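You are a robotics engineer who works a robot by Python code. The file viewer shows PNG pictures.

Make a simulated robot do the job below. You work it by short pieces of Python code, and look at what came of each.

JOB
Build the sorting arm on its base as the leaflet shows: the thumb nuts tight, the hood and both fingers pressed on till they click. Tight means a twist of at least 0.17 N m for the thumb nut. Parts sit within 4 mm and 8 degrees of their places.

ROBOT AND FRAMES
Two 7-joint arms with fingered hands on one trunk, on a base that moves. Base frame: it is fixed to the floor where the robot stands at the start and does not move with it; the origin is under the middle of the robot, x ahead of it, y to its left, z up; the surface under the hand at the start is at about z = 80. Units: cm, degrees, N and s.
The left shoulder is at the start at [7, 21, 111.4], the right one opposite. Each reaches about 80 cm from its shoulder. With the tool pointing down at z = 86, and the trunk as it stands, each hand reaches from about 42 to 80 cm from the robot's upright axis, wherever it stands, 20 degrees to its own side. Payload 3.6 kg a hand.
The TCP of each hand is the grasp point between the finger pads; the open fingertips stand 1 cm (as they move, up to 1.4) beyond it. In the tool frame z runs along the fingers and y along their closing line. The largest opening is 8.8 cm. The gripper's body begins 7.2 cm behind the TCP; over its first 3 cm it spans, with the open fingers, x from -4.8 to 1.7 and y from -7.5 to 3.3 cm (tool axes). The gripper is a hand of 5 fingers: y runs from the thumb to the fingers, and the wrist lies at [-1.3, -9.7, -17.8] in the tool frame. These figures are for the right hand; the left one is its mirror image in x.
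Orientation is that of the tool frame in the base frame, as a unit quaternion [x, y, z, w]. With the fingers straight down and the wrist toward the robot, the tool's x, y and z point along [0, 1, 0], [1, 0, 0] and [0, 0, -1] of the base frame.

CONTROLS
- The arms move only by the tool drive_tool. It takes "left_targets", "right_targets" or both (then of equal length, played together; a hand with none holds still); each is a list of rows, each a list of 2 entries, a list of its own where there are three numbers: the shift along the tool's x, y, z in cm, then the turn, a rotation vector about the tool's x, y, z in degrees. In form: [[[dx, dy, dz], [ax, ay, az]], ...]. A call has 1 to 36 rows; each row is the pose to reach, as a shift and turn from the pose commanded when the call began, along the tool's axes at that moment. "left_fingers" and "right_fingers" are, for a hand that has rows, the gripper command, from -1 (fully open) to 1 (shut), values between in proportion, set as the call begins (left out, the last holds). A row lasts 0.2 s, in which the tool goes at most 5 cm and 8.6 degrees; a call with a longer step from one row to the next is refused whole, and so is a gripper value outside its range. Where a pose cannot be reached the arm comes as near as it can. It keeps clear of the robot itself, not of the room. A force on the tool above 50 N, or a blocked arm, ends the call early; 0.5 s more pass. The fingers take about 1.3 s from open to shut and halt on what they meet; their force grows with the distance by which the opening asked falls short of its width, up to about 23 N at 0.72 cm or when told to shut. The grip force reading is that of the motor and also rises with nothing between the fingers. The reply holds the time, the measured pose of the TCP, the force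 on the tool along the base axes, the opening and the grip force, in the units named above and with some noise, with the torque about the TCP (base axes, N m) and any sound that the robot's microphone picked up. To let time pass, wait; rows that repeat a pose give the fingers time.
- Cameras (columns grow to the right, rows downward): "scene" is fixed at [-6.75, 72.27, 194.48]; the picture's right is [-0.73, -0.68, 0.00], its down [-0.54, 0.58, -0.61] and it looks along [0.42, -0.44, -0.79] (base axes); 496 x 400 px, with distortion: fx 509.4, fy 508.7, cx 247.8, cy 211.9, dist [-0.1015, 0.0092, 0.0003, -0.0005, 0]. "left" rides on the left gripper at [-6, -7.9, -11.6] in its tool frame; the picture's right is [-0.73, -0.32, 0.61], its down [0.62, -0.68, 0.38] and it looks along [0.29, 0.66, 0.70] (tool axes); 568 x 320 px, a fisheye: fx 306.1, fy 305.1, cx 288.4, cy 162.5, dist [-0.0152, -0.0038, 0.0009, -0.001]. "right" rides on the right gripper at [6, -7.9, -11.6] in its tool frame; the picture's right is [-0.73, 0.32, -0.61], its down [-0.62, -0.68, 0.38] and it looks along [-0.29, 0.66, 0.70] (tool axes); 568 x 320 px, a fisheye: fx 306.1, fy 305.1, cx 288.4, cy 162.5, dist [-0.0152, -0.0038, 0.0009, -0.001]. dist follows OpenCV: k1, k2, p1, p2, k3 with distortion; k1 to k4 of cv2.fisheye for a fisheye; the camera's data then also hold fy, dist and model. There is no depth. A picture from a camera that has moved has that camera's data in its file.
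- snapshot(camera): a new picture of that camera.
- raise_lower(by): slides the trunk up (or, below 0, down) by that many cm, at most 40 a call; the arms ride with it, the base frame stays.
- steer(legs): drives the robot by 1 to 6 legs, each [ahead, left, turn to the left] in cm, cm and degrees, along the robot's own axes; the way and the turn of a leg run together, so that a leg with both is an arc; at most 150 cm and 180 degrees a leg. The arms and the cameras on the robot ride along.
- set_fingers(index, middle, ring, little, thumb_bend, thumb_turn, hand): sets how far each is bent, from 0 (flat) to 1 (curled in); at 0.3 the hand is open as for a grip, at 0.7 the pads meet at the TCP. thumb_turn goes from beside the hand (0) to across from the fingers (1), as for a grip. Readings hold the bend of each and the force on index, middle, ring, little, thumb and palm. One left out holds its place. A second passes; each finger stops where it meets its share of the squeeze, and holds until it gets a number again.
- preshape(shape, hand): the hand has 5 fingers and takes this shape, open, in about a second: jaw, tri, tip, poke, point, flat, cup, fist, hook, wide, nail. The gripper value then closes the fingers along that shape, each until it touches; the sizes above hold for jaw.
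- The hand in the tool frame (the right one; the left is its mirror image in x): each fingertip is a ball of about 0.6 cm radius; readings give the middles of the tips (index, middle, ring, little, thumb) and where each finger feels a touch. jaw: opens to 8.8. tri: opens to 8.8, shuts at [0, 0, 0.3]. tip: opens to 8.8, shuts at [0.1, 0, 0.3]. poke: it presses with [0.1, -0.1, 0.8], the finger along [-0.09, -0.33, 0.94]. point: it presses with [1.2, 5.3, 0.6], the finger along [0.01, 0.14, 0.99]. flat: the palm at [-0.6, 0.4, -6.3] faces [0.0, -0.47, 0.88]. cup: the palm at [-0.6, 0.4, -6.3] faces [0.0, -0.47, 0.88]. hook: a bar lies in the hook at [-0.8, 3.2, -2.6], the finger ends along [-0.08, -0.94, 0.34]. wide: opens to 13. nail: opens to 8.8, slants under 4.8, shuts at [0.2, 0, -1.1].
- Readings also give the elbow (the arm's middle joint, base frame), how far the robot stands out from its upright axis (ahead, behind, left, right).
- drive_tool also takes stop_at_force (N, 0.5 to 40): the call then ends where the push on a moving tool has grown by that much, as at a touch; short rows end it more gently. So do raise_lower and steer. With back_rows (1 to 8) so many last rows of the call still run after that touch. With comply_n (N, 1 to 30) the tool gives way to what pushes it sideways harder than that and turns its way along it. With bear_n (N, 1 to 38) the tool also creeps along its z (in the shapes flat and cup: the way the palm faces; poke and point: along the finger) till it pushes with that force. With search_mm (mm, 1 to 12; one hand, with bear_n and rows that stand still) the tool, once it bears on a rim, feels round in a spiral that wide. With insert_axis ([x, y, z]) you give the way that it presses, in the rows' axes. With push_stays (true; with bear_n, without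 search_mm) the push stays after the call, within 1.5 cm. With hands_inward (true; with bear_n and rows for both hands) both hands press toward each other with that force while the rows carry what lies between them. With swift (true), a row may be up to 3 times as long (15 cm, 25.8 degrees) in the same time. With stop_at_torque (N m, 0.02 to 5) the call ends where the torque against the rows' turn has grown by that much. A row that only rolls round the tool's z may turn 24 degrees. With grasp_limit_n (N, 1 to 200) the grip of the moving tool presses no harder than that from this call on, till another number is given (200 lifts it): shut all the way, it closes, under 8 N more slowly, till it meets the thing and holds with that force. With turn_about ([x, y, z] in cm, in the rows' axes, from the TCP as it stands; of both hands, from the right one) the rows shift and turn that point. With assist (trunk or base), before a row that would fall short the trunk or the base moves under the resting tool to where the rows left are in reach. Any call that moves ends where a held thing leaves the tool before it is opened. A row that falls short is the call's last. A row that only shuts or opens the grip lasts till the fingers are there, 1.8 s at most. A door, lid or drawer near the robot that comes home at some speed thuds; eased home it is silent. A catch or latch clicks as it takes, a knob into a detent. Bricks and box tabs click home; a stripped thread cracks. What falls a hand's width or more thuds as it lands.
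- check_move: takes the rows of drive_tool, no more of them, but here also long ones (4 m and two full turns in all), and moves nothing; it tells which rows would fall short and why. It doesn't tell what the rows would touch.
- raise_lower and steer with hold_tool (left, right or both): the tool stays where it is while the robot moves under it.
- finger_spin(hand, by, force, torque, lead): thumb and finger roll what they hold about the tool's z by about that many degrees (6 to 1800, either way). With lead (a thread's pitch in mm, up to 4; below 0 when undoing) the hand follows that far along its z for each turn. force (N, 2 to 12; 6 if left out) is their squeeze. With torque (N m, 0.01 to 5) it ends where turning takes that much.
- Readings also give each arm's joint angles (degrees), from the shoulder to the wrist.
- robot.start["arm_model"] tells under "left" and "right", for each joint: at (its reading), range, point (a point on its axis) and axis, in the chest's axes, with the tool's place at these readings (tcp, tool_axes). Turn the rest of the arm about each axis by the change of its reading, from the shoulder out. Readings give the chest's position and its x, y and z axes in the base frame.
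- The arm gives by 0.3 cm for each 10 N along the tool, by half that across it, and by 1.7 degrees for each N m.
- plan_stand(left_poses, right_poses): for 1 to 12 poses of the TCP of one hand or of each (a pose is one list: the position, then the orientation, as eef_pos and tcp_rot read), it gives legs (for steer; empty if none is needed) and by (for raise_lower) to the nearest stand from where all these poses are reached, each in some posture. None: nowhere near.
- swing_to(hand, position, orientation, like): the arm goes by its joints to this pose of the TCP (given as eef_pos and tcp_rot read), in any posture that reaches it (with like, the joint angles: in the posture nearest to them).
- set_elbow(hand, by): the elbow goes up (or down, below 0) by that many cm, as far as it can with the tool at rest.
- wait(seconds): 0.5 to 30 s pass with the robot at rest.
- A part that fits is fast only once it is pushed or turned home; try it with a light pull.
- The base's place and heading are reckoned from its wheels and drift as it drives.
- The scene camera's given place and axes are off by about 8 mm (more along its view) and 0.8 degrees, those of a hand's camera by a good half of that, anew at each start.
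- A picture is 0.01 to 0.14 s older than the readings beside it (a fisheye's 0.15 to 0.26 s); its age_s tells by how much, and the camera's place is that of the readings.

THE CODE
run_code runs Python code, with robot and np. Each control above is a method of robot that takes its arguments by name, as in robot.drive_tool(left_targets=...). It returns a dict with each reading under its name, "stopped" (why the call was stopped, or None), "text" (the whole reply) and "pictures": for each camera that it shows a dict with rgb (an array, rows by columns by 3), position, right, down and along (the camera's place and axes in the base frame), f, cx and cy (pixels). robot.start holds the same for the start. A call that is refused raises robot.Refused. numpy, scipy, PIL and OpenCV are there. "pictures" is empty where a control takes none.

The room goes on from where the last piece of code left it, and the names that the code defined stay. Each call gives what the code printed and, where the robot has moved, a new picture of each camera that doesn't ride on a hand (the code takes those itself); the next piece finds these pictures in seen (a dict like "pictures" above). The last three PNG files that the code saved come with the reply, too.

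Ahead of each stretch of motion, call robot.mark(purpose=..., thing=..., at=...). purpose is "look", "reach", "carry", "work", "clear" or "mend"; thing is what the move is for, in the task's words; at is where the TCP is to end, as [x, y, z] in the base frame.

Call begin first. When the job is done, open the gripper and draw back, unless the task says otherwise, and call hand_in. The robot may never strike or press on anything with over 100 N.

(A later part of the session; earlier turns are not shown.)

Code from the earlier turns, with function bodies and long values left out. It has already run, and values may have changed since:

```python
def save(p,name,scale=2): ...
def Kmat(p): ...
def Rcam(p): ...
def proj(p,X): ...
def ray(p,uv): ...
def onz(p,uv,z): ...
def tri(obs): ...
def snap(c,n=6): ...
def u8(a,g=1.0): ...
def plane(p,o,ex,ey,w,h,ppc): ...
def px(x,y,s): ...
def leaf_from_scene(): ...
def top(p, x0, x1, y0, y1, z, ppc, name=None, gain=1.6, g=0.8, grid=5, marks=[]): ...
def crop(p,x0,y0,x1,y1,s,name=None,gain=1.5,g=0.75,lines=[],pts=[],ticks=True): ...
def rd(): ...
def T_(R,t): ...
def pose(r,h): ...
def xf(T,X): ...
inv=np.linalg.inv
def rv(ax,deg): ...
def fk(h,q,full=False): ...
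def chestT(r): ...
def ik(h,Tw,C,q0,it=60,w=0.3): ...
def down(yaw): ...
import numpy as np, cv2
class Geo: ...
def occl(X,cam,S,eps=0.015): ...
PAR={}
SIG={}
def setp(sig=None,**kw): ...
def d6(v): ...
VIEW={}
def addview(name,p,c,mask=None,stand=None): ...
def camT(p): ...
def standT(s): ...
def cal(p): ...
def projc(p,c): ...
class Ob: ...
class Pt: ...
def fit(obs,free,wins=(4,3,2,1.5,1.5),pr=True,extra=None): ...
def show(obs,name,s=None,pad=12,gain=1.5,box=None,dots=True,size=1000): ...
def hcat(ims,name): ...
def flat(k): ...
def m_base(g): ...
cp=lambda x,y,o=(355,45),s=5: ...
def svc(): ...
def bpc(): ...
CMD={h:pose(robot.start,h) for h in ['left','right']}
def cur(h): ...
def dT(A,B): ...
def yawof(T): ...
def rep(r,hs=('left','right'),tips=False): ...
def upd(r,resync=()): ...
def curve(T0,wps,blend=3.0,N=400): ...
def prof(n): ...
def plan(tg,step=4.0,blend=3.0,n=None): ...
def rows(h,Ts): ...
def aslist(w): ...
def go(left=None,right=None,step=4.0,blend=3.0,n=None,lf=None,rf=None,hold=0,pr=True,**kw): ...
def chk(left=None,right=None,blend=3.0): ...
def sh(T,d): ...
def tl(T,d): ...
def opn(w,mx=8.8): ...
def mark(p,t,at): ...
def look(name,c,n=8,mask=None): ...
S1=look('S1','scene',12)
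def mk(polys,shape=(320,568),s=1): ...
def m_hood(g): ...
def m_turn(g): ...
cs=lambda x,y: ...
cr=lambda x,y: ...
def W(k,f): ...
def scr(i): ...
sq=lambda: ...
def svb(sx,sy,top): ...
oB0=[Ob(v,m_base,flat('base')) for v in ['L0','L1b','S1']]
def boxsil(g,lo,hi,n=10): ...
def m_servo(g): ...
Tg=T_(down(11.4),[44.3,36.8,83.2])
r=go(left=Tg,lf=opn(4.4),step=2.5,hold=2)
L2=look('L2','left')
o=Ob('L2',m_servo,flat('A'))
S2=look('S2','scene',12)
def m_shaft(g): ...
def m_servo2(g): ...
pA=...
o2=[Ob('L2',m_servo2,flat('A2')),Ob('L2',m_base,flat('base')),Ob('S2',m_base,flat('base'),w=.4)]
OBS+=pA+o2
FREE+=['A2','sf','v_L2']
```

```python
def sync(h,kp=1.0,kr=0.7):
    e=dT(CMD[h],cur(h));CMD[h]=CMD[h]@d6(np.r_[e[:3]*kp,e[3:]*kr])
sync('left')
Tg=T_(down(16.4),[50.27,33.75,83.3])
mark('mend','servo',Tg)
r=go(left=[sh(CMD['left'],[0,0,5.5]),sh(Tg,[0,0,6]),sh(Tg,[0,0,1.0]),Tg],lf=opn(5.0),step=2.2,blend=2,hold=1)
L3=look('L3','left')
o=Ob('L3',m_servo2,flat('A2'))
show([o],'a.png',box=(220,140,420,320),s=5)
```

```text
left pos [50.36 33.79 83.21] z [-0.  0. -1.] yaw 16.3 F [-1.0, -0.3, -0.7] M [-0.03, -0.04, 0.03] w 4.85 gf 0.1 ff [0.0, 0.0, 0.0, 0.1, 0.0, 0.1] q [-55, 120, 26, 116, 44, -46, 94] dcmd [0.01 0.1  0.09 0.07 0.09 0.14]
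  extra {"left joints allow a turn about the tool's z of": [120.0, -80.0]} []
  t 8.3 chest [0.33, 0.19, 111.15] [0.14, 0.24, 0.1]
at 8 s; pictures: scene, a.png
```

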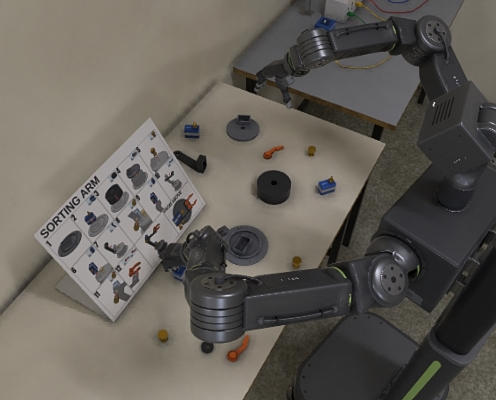

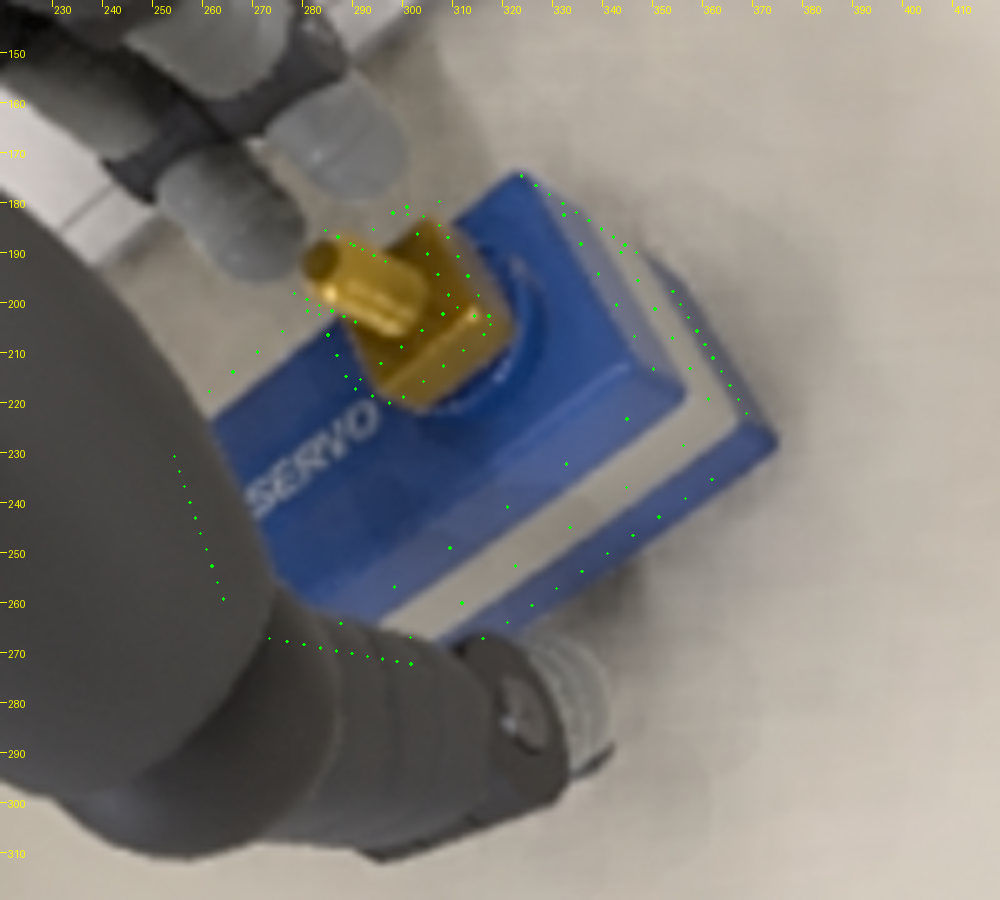

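```python
for k in list(SIG):
    if k.startswith('v_L') or k.startswith('v_R'): SIG[k]=np.array([.07,.07,.07,.15,.15,.15])
_addview=addview
def addview(name,p,c,mask=None,stand=None):
    p=_addview(name,p,c,mask,stand)
    if c!='scene': SIG['v_'+name]=np.array([.07,.07,.07,.15,.15,.15])
    return p
HM={}
HM['left']=mk([[(0,146),(186,85),(262,106),(303,160),(303,176),(283,197),(262,200),(272,235),(280,257),(325,263),(345,275),(345,319),(0,319)]])
L3['mask']=HM['left']
o3=Ob('L3',m_servo2,flat('A2'))
p3=[Pt('L3',W('A2',svb(1,1,1)),[323.5,173]),Pt('L3',W('A2',svb(1,-1,0)),[375.5,228])]
OBS+=p3+[o3];FREE+=['v_L3']
fit(p3,['v_L3'],wins=(1,),pr=False)
fit(OBS,FREE,wins=(2,1.2,1.2),pr=False)
for k in ['cam_left','zt','A2','base','sv','sf','bp','v_L0','v_L1b','v_L2','v_L3']: print(k,PAR[k])
print('servo in tool',dT(cur('left'),flat('A2')()))
mark('reach','servo',cur('left'))
r=go(left=CMD['left'],lf=1.0,n=1,grasp_limit_n=15);rep(r,['left'],True)
L4=look('L4','left',mask=HM['left'])
hcat([show([o3],None,box=(240,150,400,300),s=5),show([Ob('L4',m_servo2,flat('A2'))],None,box=(240,150,400,300),s=5)],'a.png')
```

```text
cam_left [-0.31  0.19  0.69  0.16  0.22  0.56]
zt [80.25]
A2 [ 50.26  33.62 -73.68]
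base [ 44.51  16.31 -76.66]
sv [4.43 2.4  3.34 1.07]
sf [0.75 0.49 0.58 1.12 0.29 2.26]
bp [-3.66  1.52  1.58  2.03  0.33]
v_L0 [ 0.01 -0.07 -0.02  0.13  0.05 -0.04]
v_L1b [ 0.01  0.02 -0.02  0.01  0.06 -0.01]
v_L2 [ 0.08  0.1   0.1  -0.11  0.01  0.07]
v_L3 [-0.11 -0.04 -0.04 -0.01 -0.08  0.06]
servo in tool [ -0.14  -0.14   2.96   0.1  179.91  -0.11]
left pos [50.42 33.7  83.3 ] z [-0.  0. -1.] yaw 16.3 F [0.1, 0.3, -0.7] M [-0.01, 0.03, -0.01] w 1.94 gf 15.0 ff [7.0, 6.6, 0.0, 0.0, 13.6, 0.0] q [-55, 120, 26, 116, 44, -46, 94] dcmd [-0.09  0.13  0.    0.07  0.09  0.14]
  extra {'left_mean force': [-0.17, -0.04, 0.11], 'left_touch': [[-0.76, 1.03, 0.28], [0.86, 1.07, 0.28], None, None, [0.0, -1.38, 0.22]], 'right_mean force': [0.03, 0.01, -0.12], "left joints allow a turn about the tool's z of": [120.0, -80.0]} []
  t 10.4 chest [0.34, 0.18, 111.15] [0.14, 0.24, 0.1]
left pos [50.42 33.7  83.3 ] z [-0.  0. -1.] yaw 16.3 F [0.1, 0.3, -0.7] M [-0.01, 0.03, -0.01] w 1.94 gf 15.0 ff [7.0, 6.6, 0.0, 0.0, 13.6, 0.0] q [-55, 120, 26, 116, 44, -46, 94] dcmd [-0.09  0.13  0.    0.07  0.09  0.14]
  tips [[-0.67, 1.49, 0.27], [0.85, 1.51, 0.28], [2.16, -0.62, -5.11], [2.99, -0.61, -5.55], [-0.02, -1.82, 0.24]] [0.62, 0.63, 0.99, 1.0, 0.59, 1.0]
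  extra {'left_mean force': [-0.17, -0.04, 0.11], 'left_touch': [[-0.76, 1.03, 0.28], [0.86, 1.07, 0.28], None, None, [0.0, -1.38, 0.22]], 'right_mean force': [0.03, 0.01, -0.12], "left joints allow a turn about the tool's z of": [120.0, -80.0]} []
  t 10.4 chest [0.34, 0.18, 111.15] [0.14, 0.24, 0.1]
at 10 s; pictures: scene, a.png
```

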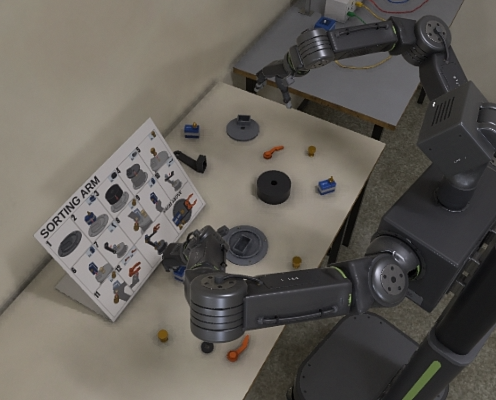

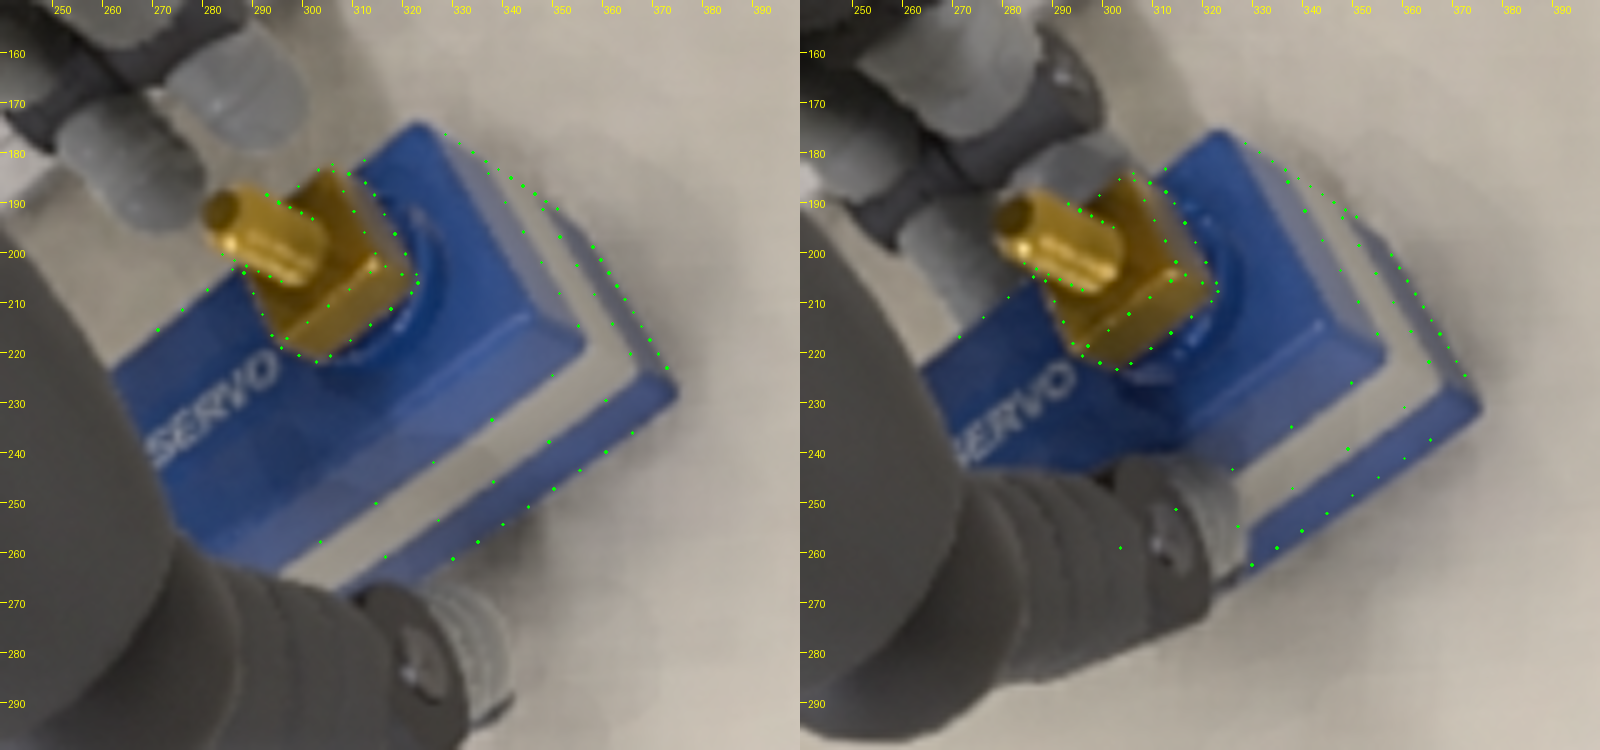

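```python
sync('left')
def Tm(x=0,y=0,z=0,R=np.eye(3)): return flat('base')()@T_(R,[x,y,z])
def heldinit(k,view,Tw,sig=(.15,.15,.15,2,2,2)):
    HELD[k]=inv(camT(VIEW[view]))@Tw; setp(sig,**{k:np.zeros(6)})
def held(k,view): return lambda:camT(VIEW[view])@HELD[k]@d6(PAR[k])
HELD={}
heldinit('hA','L4',flat('A2')())
HM['left2']=mk([[(0,146),(186,85),(262,106),(303,160),(308,180),(283,215),(262,200),(272,240),(315,238),(331,250),(331,319),(0,319)]]);L4['mask']=HM['left2']
o4=Ob('L4',m_servo2,held('hA','L4'));fit([o4],['hA'],wins=(2,1.2))
G=inv(held('hA','L4')())@CMD['left']      # tool in the part's frame
Tg=Tm(-1.07,0,3.0)@G
mark('carry','servo',Tm(-1.07,0,.4)@G)
r=go(left=[sh(CMD['left'],[0,0,5]),sh(Tg,[0,0,2.5]),Tg],step=3.2,blend=2.5,hold=1)
L5=look('L5','left',mask=HM['left2'])
o5=Ob('L5',m_servo2,held('hA','L5'));o5b=Ob('L5',m_base,flat('base'),occ=[(m_servo2,held('hA','L5'))])
show([o5,o5b],'a.png',size=1200)
```

```text
L4:81/0.22
  hA [ 0.06 -0.15  0.12 -1.04 -0.32 -0.29] +- [0.02 0.04 0.09 0.4  0.32 0.57]
left pos [44.58 17.48 86.19] z [ 0.02  0.02 -1.  ] yaw 13.8 F [0.3, 0.3, -0.1] M [0.0, 0.02, -0.04] w 1.97 gf 14.7 ff [7.3, 6.4, 0.0, 0.0, 13.7, 0.1] q [-60, 141, 39, 134, 46, -67, 121] dcmd [-0.02  0.06  0.   -0.15  0.38 -0.2 ]
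  extra {'left_touch': [[-0.66, 1.17, 0.38], [0.65, 1.09, 0.3], None, None, [0.05, -1.4, 0.18]], "left joints allow a turn about the tool's z of": [150.0, -20.0]} []
  t 12.9 chest [0.37, -0.08, 111.17] [0.14, 0.24, 0.1]
at 13 s; pictures: scene, a.png
```

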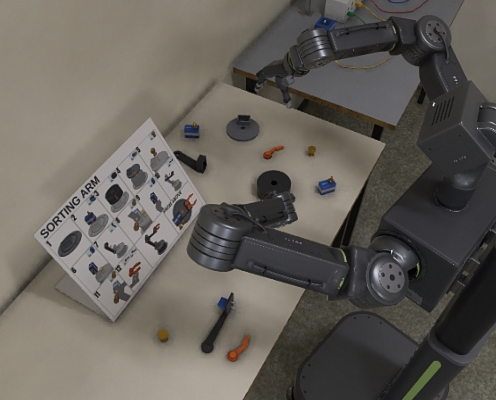

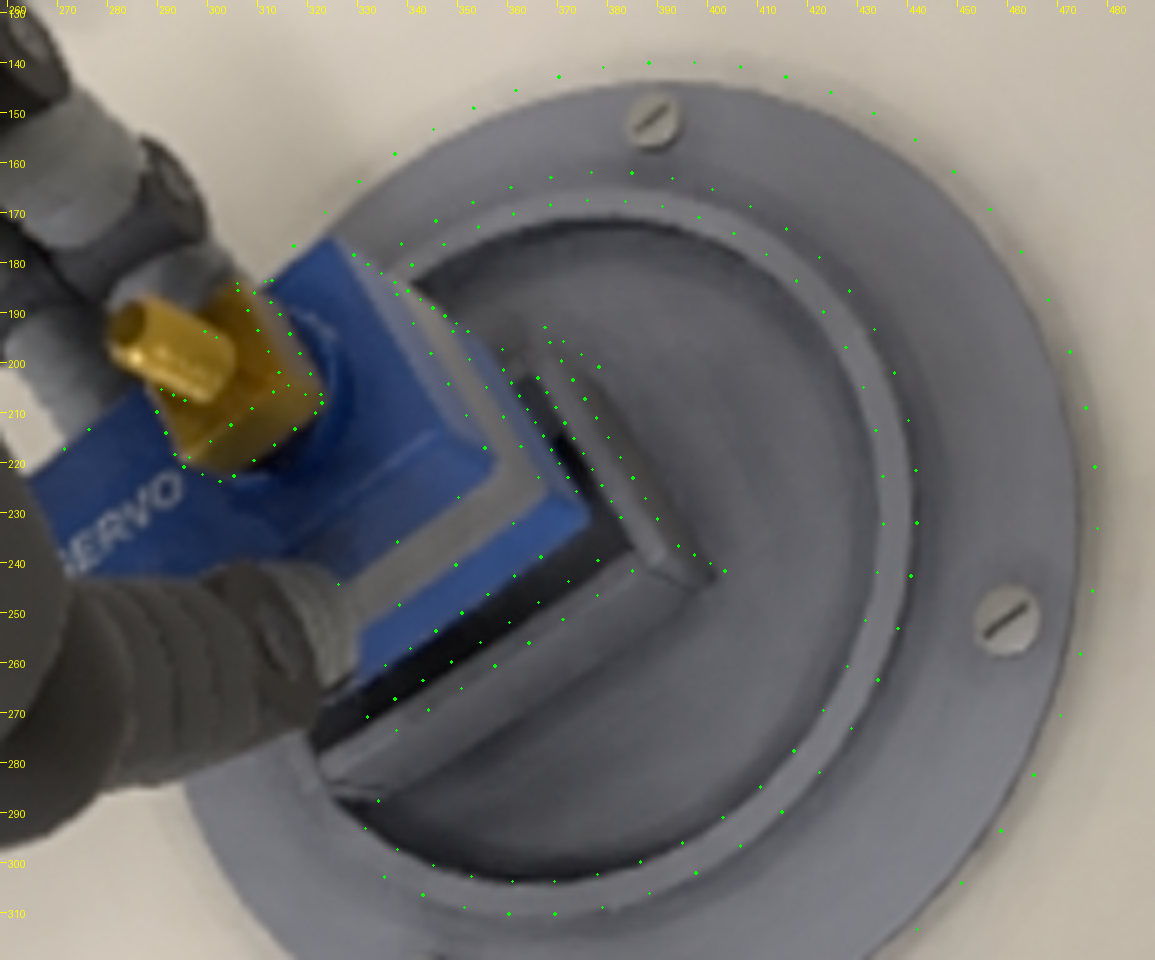

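```python
p5=[Pt('L5',scr(0),[389,151.7]),Pt('L5',scr(3),[460,251.5]),Pt('L5',W('base',lambda:[PAR['bp'][1],-PAR['bp'][2],PAR['bp'][3]]),[392,240],1),Pt('L5',W('base',lambda:[PAR['bp'][0],-PAR['bp'][2],PAR['bp'][3]]),[322,283],1)]
SIG['v_L5']*=1.5
fit(p5,['v_L5'],wins=(1,))
PAR['bs'][1]=.3
OBS+=p5+[o5b];FREE+=['v_L5']
fit(OBS,FREE,wins=(2,1.5,1.2),pr=False)
for k in ['cam_left','zt','base','scr','bs','bp','sv','v_L0','v_L1b','v_L2','v_L3','v_L5']: print(k,PAR[k])
fit([o5],['hA'],wins=(2,1.2))
print('servo in base',dT(Tm(),held('hA','L5')()))
show([o5,o5b],'a.png',size=1200)
```

```text
L5:2/0.27 L5:2/0.22 L5:2/1.29 L5:2/3.23
cam_left [-0.39  0.12  0.69  0.02  0.17  0.61]
zt [80.24]
base [ 44.56  16.41 -76.85]
scr [5.72 0.37]
bs [6.48 0.02 4.56 4.18 0.82]
bp [-3.59  1.52  1.57  1.99  0.31]
sv [4.44 2.42 3.35 1.08]
v_L0 [ 0.04 -0.07  0.    0.12  0.03 -0.04]
v_L1b [ 0.03  0.04  0.02 -0.    0.05  0.02]
v_L2 [ 0.08  0.12  0.13 -0.15 -0.01  0.1 ]
v_L3 [-0.1  -0.03 -0.02 -0.01 -0.09  0.06]
v_L5 [-0.12 -0.12 -0.26  0.09  0.09 -0.13]
L5:81/0.33
  hA [ 0.05 -0.16  0.11 -0.97  0.2  -0.01] +- [0.02 0.04 0.09 0.45 0.32 0.66]
servo in base [-0.94 -0.09  3.33  0.02  0.8   0.98]
at 13 s; pictures: a.png
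```

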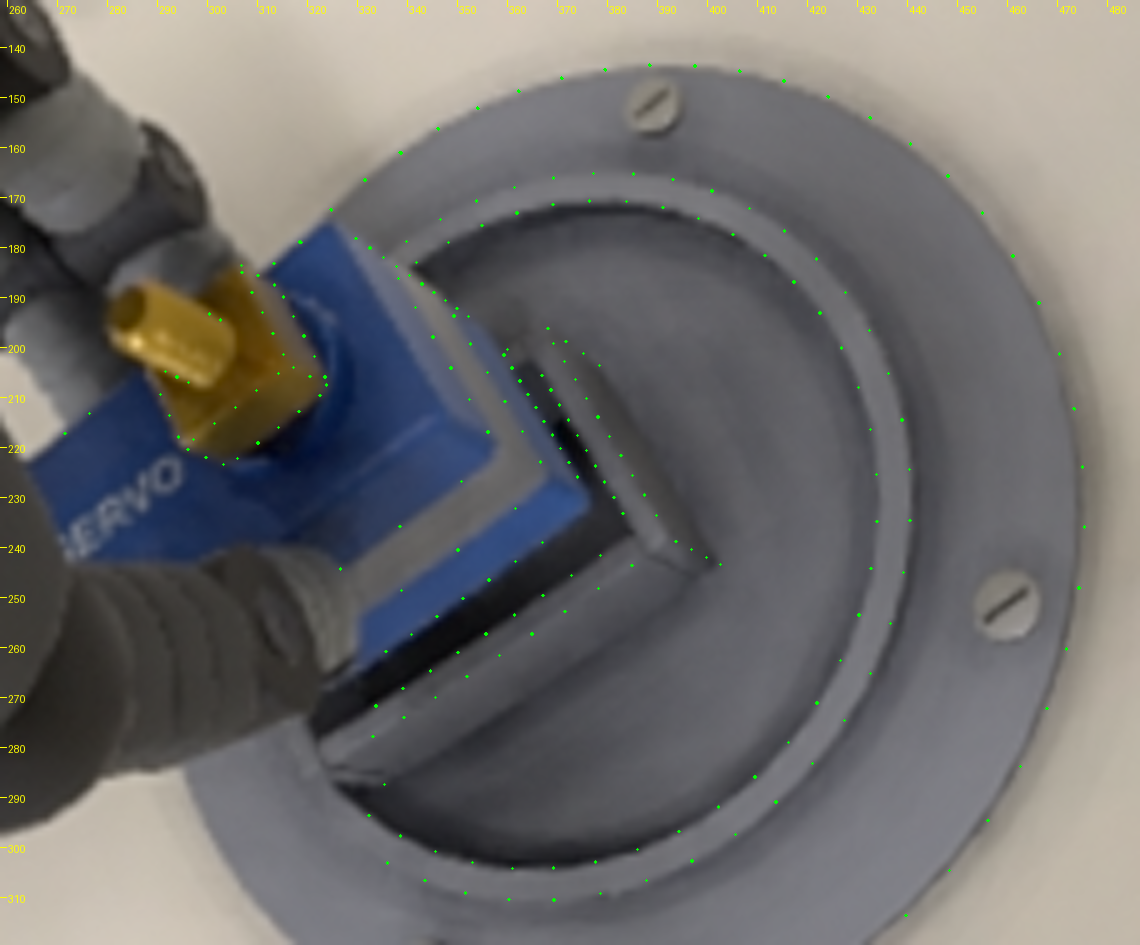

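```python
hcat([show([o5b],None,box=(305,180,415,300),s=8,gain=3,dots=False),show([oB0[0]],None,box=(485,62,535,122),s=16,gain=2.2,dots=False)],'a.png')
```

```text
at 13 s; pictures: a.png
```

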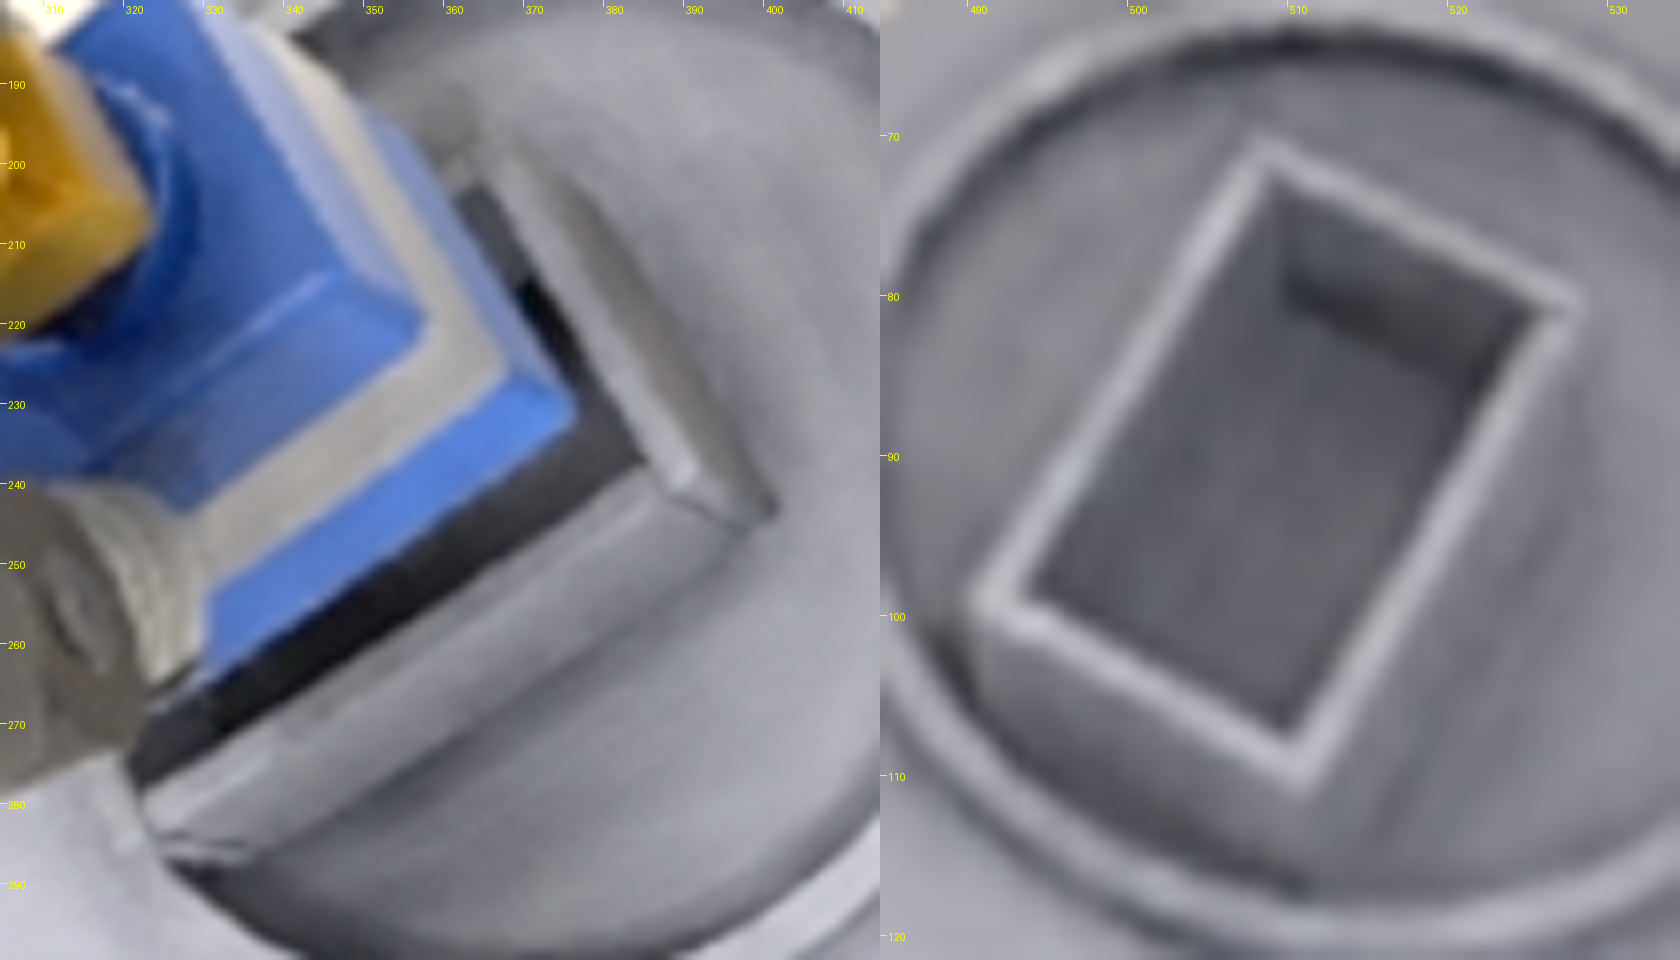

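```python
setp(.3,bi=[-3.35,1.2,1.28,1.9])
def m_base(g):
    R,h,r1,r0,hr=PAR['bs'];x0,x1,w,hp=PAR['bi']
    g.circ([0,0,h],R,n=60);g.circ([0,0,hr],r1,n=50);g.circ([0,0,hr],r0,n=50)
    g.rect([x0,-w],[x1,w],hp,n=12);g.solid([x0-.3,-w-.3,0],[x1+.3,w+.3,hp])
for o in OBS:
    if isinstance(o,Ob) and o.model.__name__=='m_base': o.model=m_base
bic=lambda L:W('base',lambda:[[PAR['bi'][i],s*PAR['bi'][2],PAR['bi'][3]] for i,s in L])
OBS=[o for o in OBS if o not in p5[2:]]+[Pt('L5',bic([(1,-1),(0,-1),(1,1)]),[[385.3,237.5],[322,279.5],[364.5,202]],4),Pt('L0',bic([(1,1),(1,-1),(0,-1),(0,1)]),[[508.6,72.6],[525.7,81.3],[510.3,107.7],[493.3,98.5]],4)]
FREE=[k for k in FREE if k!='bp']+['bi']
fit([o for o in OBS if isinstance(o,Pt)],['bi'],wins=(1,),pr=False)
fit(OBS,FREE,wins=(1.5,1.2),pr=False)
for k in ['cam_left','zt','base','scr','bs','bi','sv','v_L0','v_L5']: print(k,PAR[k])
print([o.res() for o in OBS[-2:]])
fit([o5],['hA'],wins=(2,1.2))
print('servo in base',dT(Tm(),held('hA','L5')()))
```

```text
cam_left [-0.35  0.14  0.65  0.1   0.18  0.54]
zt [80.23]
base [ 44.53  16.37 -76.75]
scr [5.7  0.43]
bs [6.47 0.08 4.55 4.17 0.88]
bi [-3.29  1.19  1.27  2.06]
sv [4.44 2.41 3.36 1.07]
v_L0 [ 0.03 -0.07 -0.    0.11  0.04 -0.03]
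v_L5 [-0.11 -0.09 -0.19  0.15  0.03 -0.17]
[array([-0.11, -0.21,  0.07, -0.08,  0.08,  0.15]), array([ 0.3 , -0.09,  0.23, -0.37,  0.12,  0.25, -0.25, -0.04])]
L5:81/0.33
  hA [ 0.05 -0.16  0.11 -0.96  0.3  -0.01] +- [0.02 0.04 0.09 0.45 0.32 0.66]
servo in base [-0.98 -0.06  3.28  0.19  0.8   0.91]
at 13 s; pictures: none, as the robot has not moved
```

```python
G=inv(held('hA','L5')())@CMD['left']
Tg=Tm(-1.05,0,0.0)@G
mark('carry','servo',Tm(-1.05,0,.4)@G)
r=go(left=[Tm(-1.05,0,2.6)@G,Tg],step=.5,blend=.2,stop_at_force=4)
print('servo in base (by hand)',dT(Tm(),cur('left')@inv(G)))
L6=look('L6','left',mask=HM['left2'])
o6=Ob('L6',m_servo2,held('hA','L6'),occ=[(m_base,flat('base'))]);o6b=Ob('L6',m_base,flat('base'),occ=[(m_servo2,held('hA','L6'))])
fit([o6b],['v_L6'],wins=(5,3,1.5));fit([o6],['hA'],wins=(3,1.5));print('servo in base',dT(Tm(),held('hA','L6')()))
show([o6,o6b],'a.png',size=1000)
```

```text
STOPPED: stopped in row 9 (left hand): the force on the tool changed by as much as was asked; the commanded pose now lies on the row's line, as far along as the tool got
left pos [44.54 17.58 83.75] z [ 0.02 -0.01 -1.  ] yaw 12.9 F [0.0, 1.0, 0.6] M [-0.04, 0.02, -0.01] w 1.95 gf 14.9 ff [7.6, 6.7, 0.1, 0.0, 14.3, 0.1] q [-64, 141, 38, 133, 40, -66, 123] dcmd [-0.03 -0.01 -0.84 -0.03 -0.08 -0.2 ]
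  extra {'left_touch': [[-0.67, 1.16, 0.27], [0.67, 1.15, 0.3], None, None, [-0.07, -1.41, 0.15]], "left joints allow a turn about the tool's z of": [140.0, -10.0], 'stopped in row 9 (left hand)': "the force on the tool changed by as much as was asked; the commanded pose now lies on the row's line, as far along as the tool got"} []
  t 15.1 chest [0.36, -0.09, 111.16] [0.14, 0.24, 0.1]
servo in base (by hand) [-1.03 -0.02  0.84  0.03 -0.08  0.2 ]
L6:104/0.29
L6:53/0.27
  hA [ 0.06 -0.04  0.04 -0.23 -0.44 -0.22] +- [0.05 0.08 0.1  0.8  0.67 0.92]
servo in base [-1.01  0.09  0.34  0.33 -0.96 -0.35]
at 15 s; pictures: scene, a.png
```

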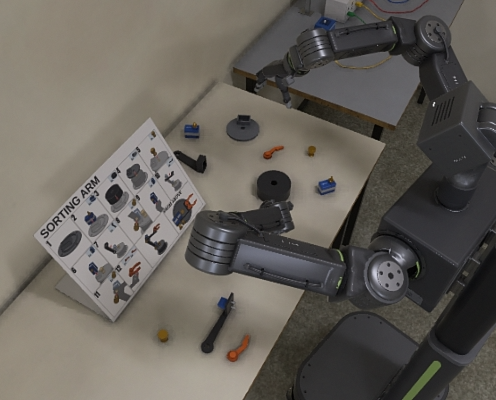

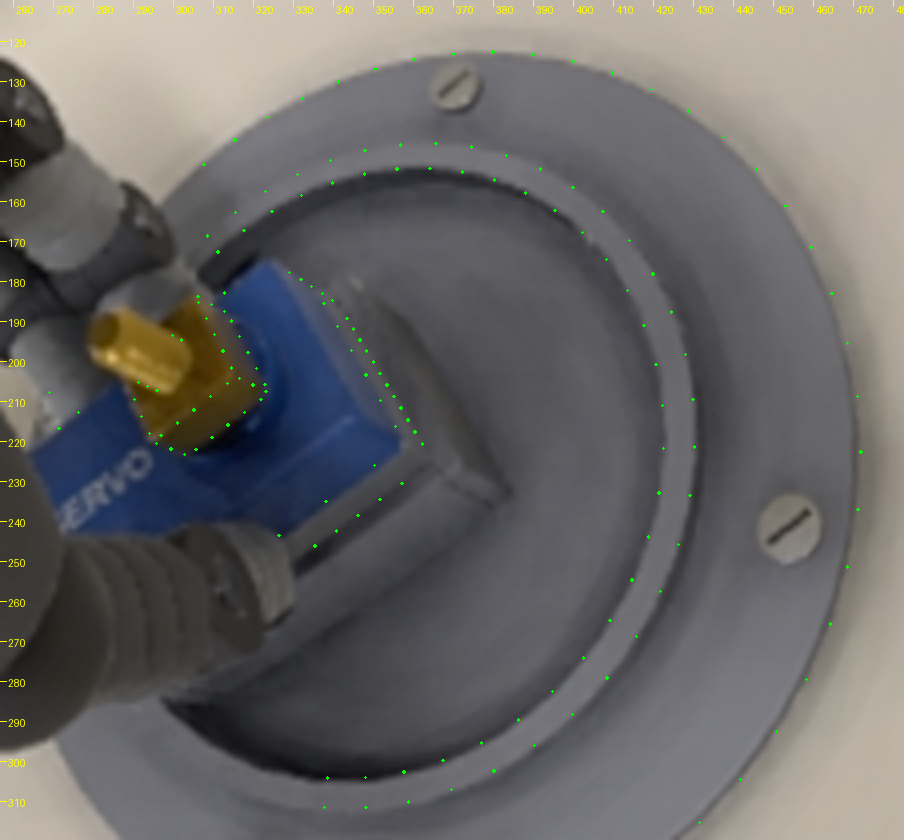

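```python
mark('work','servo',cur('left'))
z0=cur('left')[2,3]
r=go(left=CMD['left'],n=5,bear_n=10)
print(r['text'][-600:])
```

```text
left pos [44.51 17.52 83.44] z [ 0.02 -0.   -1.  ] yaw 12.9 F [0.9, 1.4, 9.5] M [-0.01, 0.02, 0.0] w 1.95 gf 15.0 ff [8.2, 7.2, 0.0, 0.1, 14.6, 0.0] q [-64, 141, 38, 133, 39, -66, 124] dcmd [-0.05 -0.05  0.31 -0.16 -0.02  0.  ]
  extra {'left_mean force': [0.75, 0.54, 6.37], 'left_touch': [[-0.61, 1.12, 0.3], [0.73, 1.07, 0.37], None, None, [0.01, -1.3, 0.19]], 'right_mean force': [0.32, -0.08, -0.14], "left joints allow a turn about the tool's z of": [140.0, -10.0]} []
  t 16.3 chest [0.14, 0.0, 111.11] [0.14, 0.24, 0.1]
 0.3, 0.3, 0.3, 0.3, 0.97]
right_finger forces: [0.0, 0.1, 0.1, 0.0, 0.0, 0.1]
right_fingertips: [[0.55, 4.91, 0.19], [-0.92, 5.1, 0.24], [-2.28, 5.06, -0.05], [-3.57, 4.73, -1.64], [0.04, -5.02, 0.07]]
right_joint angles: [121.6, 26.0, -96.9, 94.2, 84.4, -81.2, 69.0]
right_elbow: [31.76, -31.77, 126.02]
left joints allow a turn about the tool's z of: [140.0, -10.0]
trunk travel left (down, up): [-64.7, 29.3]
robot x, y, heading: [0.14, 0.24, 0.1]
stands out: [61.3, 26.7, 46.5, 38.3]
chest position: [0.14, 0.0, 111.11]
chest axes: [[1.0, 0.0, -0.002], [0.0, 1.0, -0.0002], [0.002, 0.0002, 1.0]]
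at 16 s; pictures: scene
```

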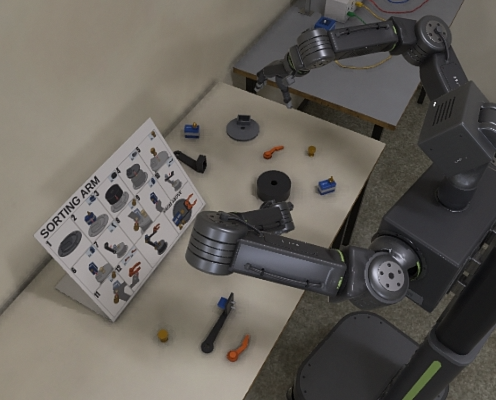

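```python
S3=look('S3','scene',12)
L7=look('L7','left',mask=HM['left2'],n=4)
o7=Ob('L7',m_servo2,held('hA','L7'),occ=[(m_base,flat('base'))]);o7b=Ob('L7',m_base,flat('base'),occ=[(m_servo2,held('hA','L7'))])
fit([o7b],['v_L7'],wins=(5,3,1.5),pr=False);fit([o7],['hA'],wins=(3,1.5),pr=False);print('servo in base',dT(Tm(),held('hA','L7')()),PAR['v_L7'],PAR['v_L6'])
mark('clear','servo',[40,40,100])
go(left=sh(CMD['left'],[0,0,.3]),n=1,lf=opn(5),pr=False)
upd(robot.preshape(shape='wide',hand='right'));sync('right')
Th=T_(down(45),[PAR['hood'][0],PAR['hood'][1],83.0]);Th=tl(Th,[.4,0,0])
wl=[sh(CMD['left'],[0,0,7]),T_(down(-15),[41,40,99])];wr=[sh(Th,[0,0,9])]
chk(left=wl,right=wr)
mark('reach','hood',Th)
r=go(left=wl,right=wr,hold=1);rep(r,['right'],True)
R1=look('R1','right');L8=look('L8','left',mask=HM['left'])
hcat([show([Ob('R1',m_hood,flat('hood'))],None,box=(0,0,568,320),s=2)],'a.png')
show([Ob('L8',m_base,flat('base')),Ob('L8',m_servo2,lambda:Tm(-1.05,0,.4))],'b.png',size=700)
```

```text
servo in base [-1.01  0.16  0.22  0.44 -1.31 -0.52] [ 0.12  0.08 -0.08 -0.15  0.23 -0.03] [ 0.12  0.06  0.07 -0.13  0.23 -0.01]
every row is in reach
left fingertips at the last pose, as now bent (base frame): [[43.9, 38.6, 98.4], [44.2, 40.0, 98.5], [41.1, 42.3, 103.5], [41.4, 43.2, 104.2], [38.1, 40.9, 98.6]]
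right fingertips at the last pose, as now bent (base frame): [[55.0, 2.5, 93.2], [55.9, 1.4, 93.0], [56.8, 0.4, 93.1], [57.5, -1.1, 94.8], [45.6, -7.9, 93.2]]
left pos [41.2 40.1 98.9] z [-0.01  0.   -1.  ] yaw -15.1 F [-0.1, 0.4, 0.4] M [0.0, -0.01, -0.02] w 4.94 gf 0.0 ff [0.1, 0.0, 0.0, 0.0, 0.0, 0.0] q [-27, 75, 47, 122, 84, -77, 7] dcmd [ 0.15  0.17  0.1   0.32 -0.04  0.11]
right pos [50.32 -2.81 91.96] z [-0.   -0.01 -1.  ] yaw 44.8 F [-0.1, 0.4, -0.6] M [-0.01, 0.05, 0.02] w 12.98 gf 0.2 ff [0.1, 0.0, 0.0, 0.0, 0.1, 0.0] q [104, 36, -110, 111, 73, -45, 40] dcmd [ 0.18 -0.33  0.04  0.53 -0.22  0.18]
  extra {"left joints allow a turn about the tool's z of": [90.0, -30.0], "right joints allow a turn about the tool's z of": [130.0, -90.0]} []
  t 21.6 chest [0.21, 0.14, 111.31] [0.14, 0.24, 0.1]
right pos [50.32 -2.81 91.96] z [-0.   -0.01 -1.  ] yaw 44.8 F [-0.1, 0.4, -0.6] M [-0.01, 0.05, 0.02] w 12.98 gf 0.2 ff [0.1, 0.0, 0.0, 0.0, 0.1, 0.0] q [104, 36, -110, 111, 73, -45, 40] dcmd [ 0.18 -0.33  0.04  0.53 -0.22  0.18]
  tips [[0.48, 7.0, -1.23], [-0.88, 7.06, -1.02], [-2.3, 7.11, -1.41], [-3.73, 6.49, -3.19], [0.02, -7.08, -1.22]] [0.13, 0.15, 0.12, 0.0, 0.0, 1.0]
  extra {"left joints allow a turn about the tool's z of": [90.0, -30.0], "right joints allow a turn about the tool's z of": [130.0, -90.0]} []
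  t 21.6 chest [0.21, 0.14, 111.31] [0.14, 0.24, 0.1]
at 22 s; pictures: scene, a.png, b.png
```

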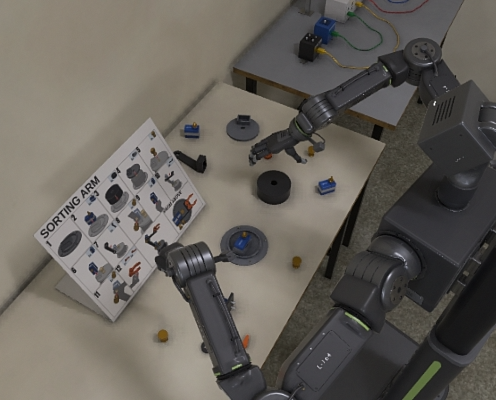

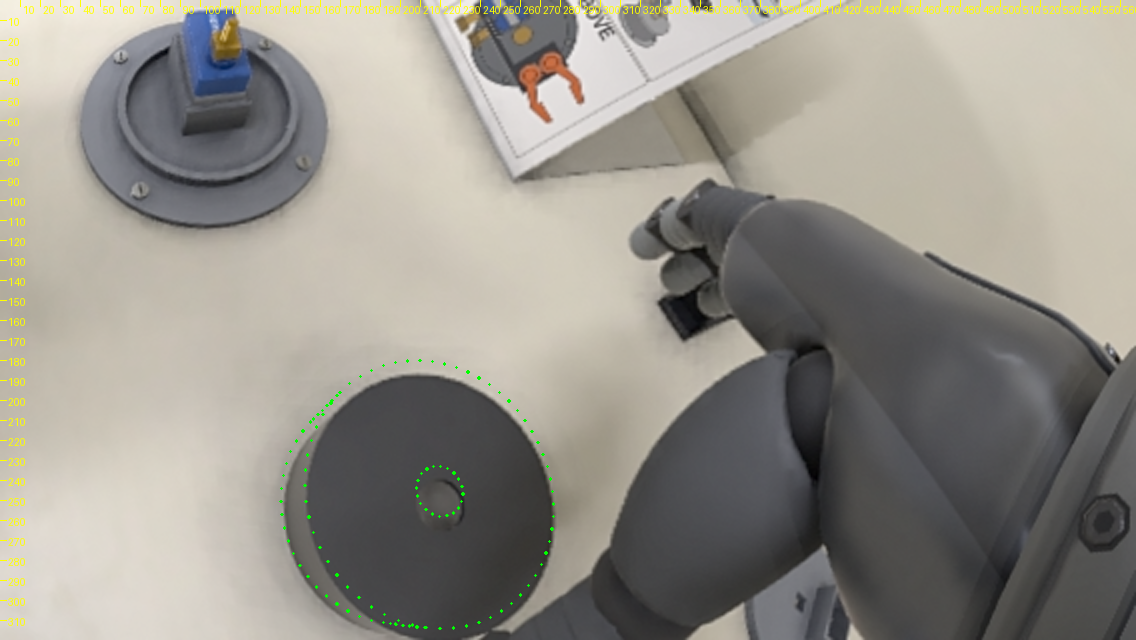

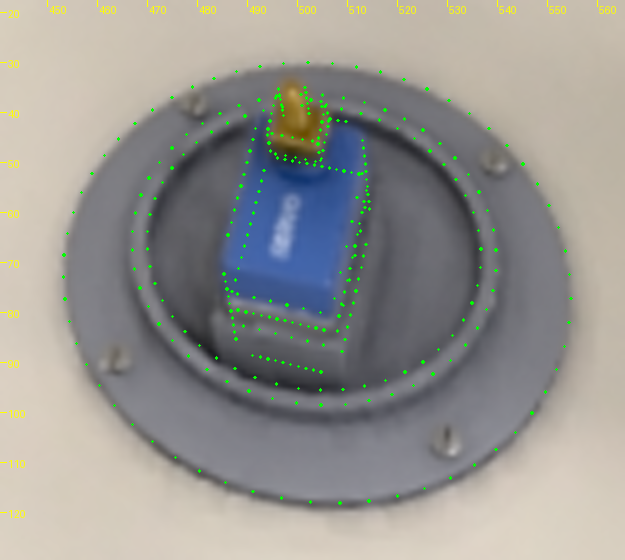

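```python
for k in list(SIG):
    if k.startswith('v_L') or k.startswith('v_R'): SIG[k]=np.array([.1,.1,.1,.18,.18,.18])
def addview(name,p,c,mask=None,stand=None):
    p=_addview(name,p,c,mask,stand)
    if c!='scene': SIG['v_'+name]=np.array([.1,.1,.1,.18,.18,.18])
    return p
HM['rightw']=mk([[(620,235),(700,170),(800,190),(1136,330),(1136,640),(470,640),(585,560),(610,490),(700,380),(740,350),(660,300)]],s=2);R1['mask']=HM['rightw']
setp(.3,s1z=[.35])
TS1=lambda:Tm(-PAR['sv'][3],0,PAR['s1z'][0])
pR1=[Pt('R1',scr(0),px(303,162,2)),Pt('R1',scr(1),px(265,44,2)),Pt('R1',scr(2),px(121,57,2)),Pt('R1',scr(3),px(140,190,2)),Pt('R1',W('hood',lambda:[0,0,PAR['hd'][1]]),px(440,505,2)),
     Pt('L8',scr(0),cp(193,103,(440,17),5)),Pt('L8',scr(1),cp(115,360,(440,17),5)),Pt('L8',scr(2),cp(447,441,(440,17),5)),Pt('L8',scr(3),cp(495,161,(440,17),5))][:5]
FREE+=['v_R1','v_L8','s1z']
fit([o for o in OBS if isinstance(o,Pt)]+pR1,['cam_right','v_R1','v_R0','hood','turn','C','B','cam_scene','lBR'],wins=(1,),pr=False)
oR1=[Ob('R1',m_hood,flat('hood')),Ob('R1',m_base,flat('base'),occ=[(m_servo2,TS1)]),Ob('R1',m_servo2,TS1,occ=[(m_base,flat('base'))]),Ob('L8',m_base,flat('base'),occ=[(m_servo2,TS1)]),Ob('L8',m_servo2,TS1,occ=[(m_base,flat('base'))])]
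OBS+=pR1+oR1
fit(OBS,FREE,wins=(2.5,1.5,1.2),pr=False)
for k in FREE: print(k,PAR[k],end='; ')
hcat([show(oR1[:1],None,size=600),show(oR1[1:3],None,size=700)],'a.png')
```

```text
cam_left [-0.35  0.09  0.72  0.12  0.12  0.47]; cam_right [ 0.52 -0.28  0.53 -0.09  0.17 -0.48]; cam_scene [ 0.13  0.17 -0.17 -0.13  0.65 -0.03]; zt [80.17]; A [ 44.52  36.82 -78.6 ]; B [  40.26  -14.21 -119.94]; C [  85.44   -3.11 -139.5 ]; sv [4.44 2.42 3.35 1.06]; base [ 44.65  16.39 -76.73]; scr [5.71 0.41]; hood [51.26 -3.2   0.  ]; hd [4.89 3.87 0.87]; turn [ 75.44 -15.99 127.82]; tt [5.31 0.75 0.58]; tp [-4.22 -1.55 -1.82  1.89  2.67  0.07]; lBR [62.1  13.75 80.58]; v_L0 [ 0.01 -0.04 -0.02  0.05  0.03  0.02]; v_L1b [0.01 0.07 0.02 0.01 0.05 0.04]; v_R0 [ 0.03  0.02  0.05  0.01  0.13 -0.07]; bs [6.49 0.07 4.56 4.18 0.87]; sb [1.07 2.24]; A2 [ 50.41  33.71 -73.54]; sf [0.75 0.5  0.57 1.12 0.29 2.27]; v_L2 [ 0.1   0.15  0.19 -0.13  0.01  0.05]; v_L3 [-0.11 -0.03 -0.01 -0.03 -0.05  0.07]; v_L5 [-0.1  -0.11 -0.18  0.13  0.02 -0.09]; bi [-3.29  1.2   1.27  2.05]; v_R1 [ 0.   -0.04 -0.02 -0.03 -0.09 -0.03]; v_L8 [ 0.06 -0.04  0.05 -0.   -0.02  0.01]; s1z [0.39];
at 22 s; pictures: a.png
```

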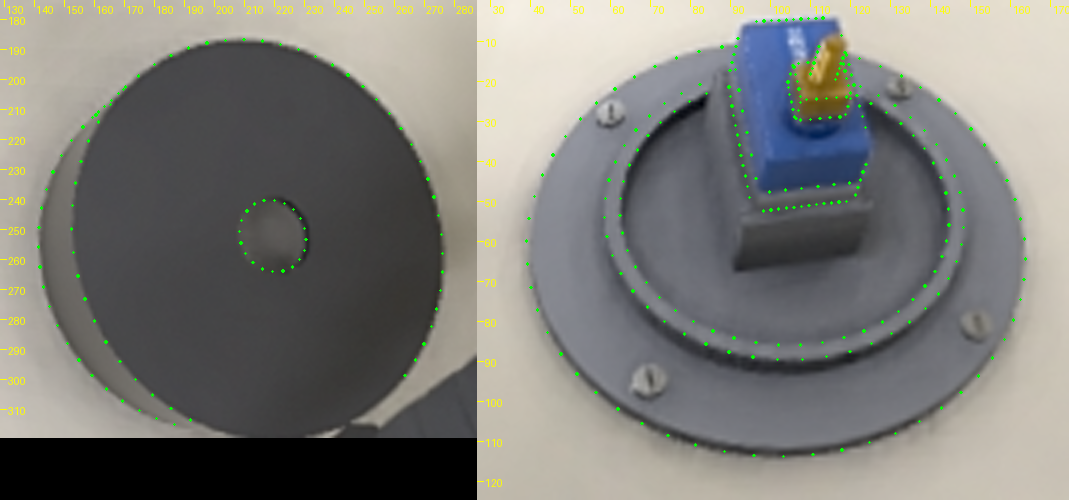

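```python
def camfix(view,h):
    # correction of the tool pose that this view's fit asks for
    p=VIEW[view];return camT(p)@inv(p['T0']@d6(PAR['cam_'+p['c']]))
sync('right');sync('left')
Th=tl(T_(down(45),[PAR['hood'][0],PAR['hood'][1],81.9]),[.4,0,0])
mark('reach','hood',Th)
r=go(right=[sh(Th,[0,0,4.5]),Th],step=2.2,blend=1.5,hold=1)
R2=look('R2','right',mask=HM['rightw'])
o=Ob('R2',m_hood,flat('hood'));fit([o],['v_R2'],wins=(6,3,1.5));print(PAR['v_R2'])
print('hood in tool',dT(camfix('R2','right')@cur('right'),flat('hood')())[:3])
show([o],'a.png',box=(100,40,420,320),s=3)
```

```text
right pos [51.2  -2.95 82.07] z [ 0.  0. -1.] yaw 44.7 F [-0.4, 0.6, -0.1] M [-0.01, -0.02, 0.0] w 12.98 gf 0.1 ff [0.0, 0.0, 0.0, 0.0, 0.1, 0.0] q [91, 33, -113, 105, 57, -38, 45] dcmd [-0.18  0.14 -0.17  0.    0.    0.28]
  extra {"right joints allow a turn about the tool's z of": [140.0, -10.0]} []
  t 23.5 chest [0.23, 0.14, 111.29] [0.14, 0.24, 0.1]
R2:67/0.12
[-0.01  0.09 -0.07 -0.03  0.05  0.02]
hood in tool [-0.18 -0.03  1.91]
at 23 s; pictures: scene, a.png
```

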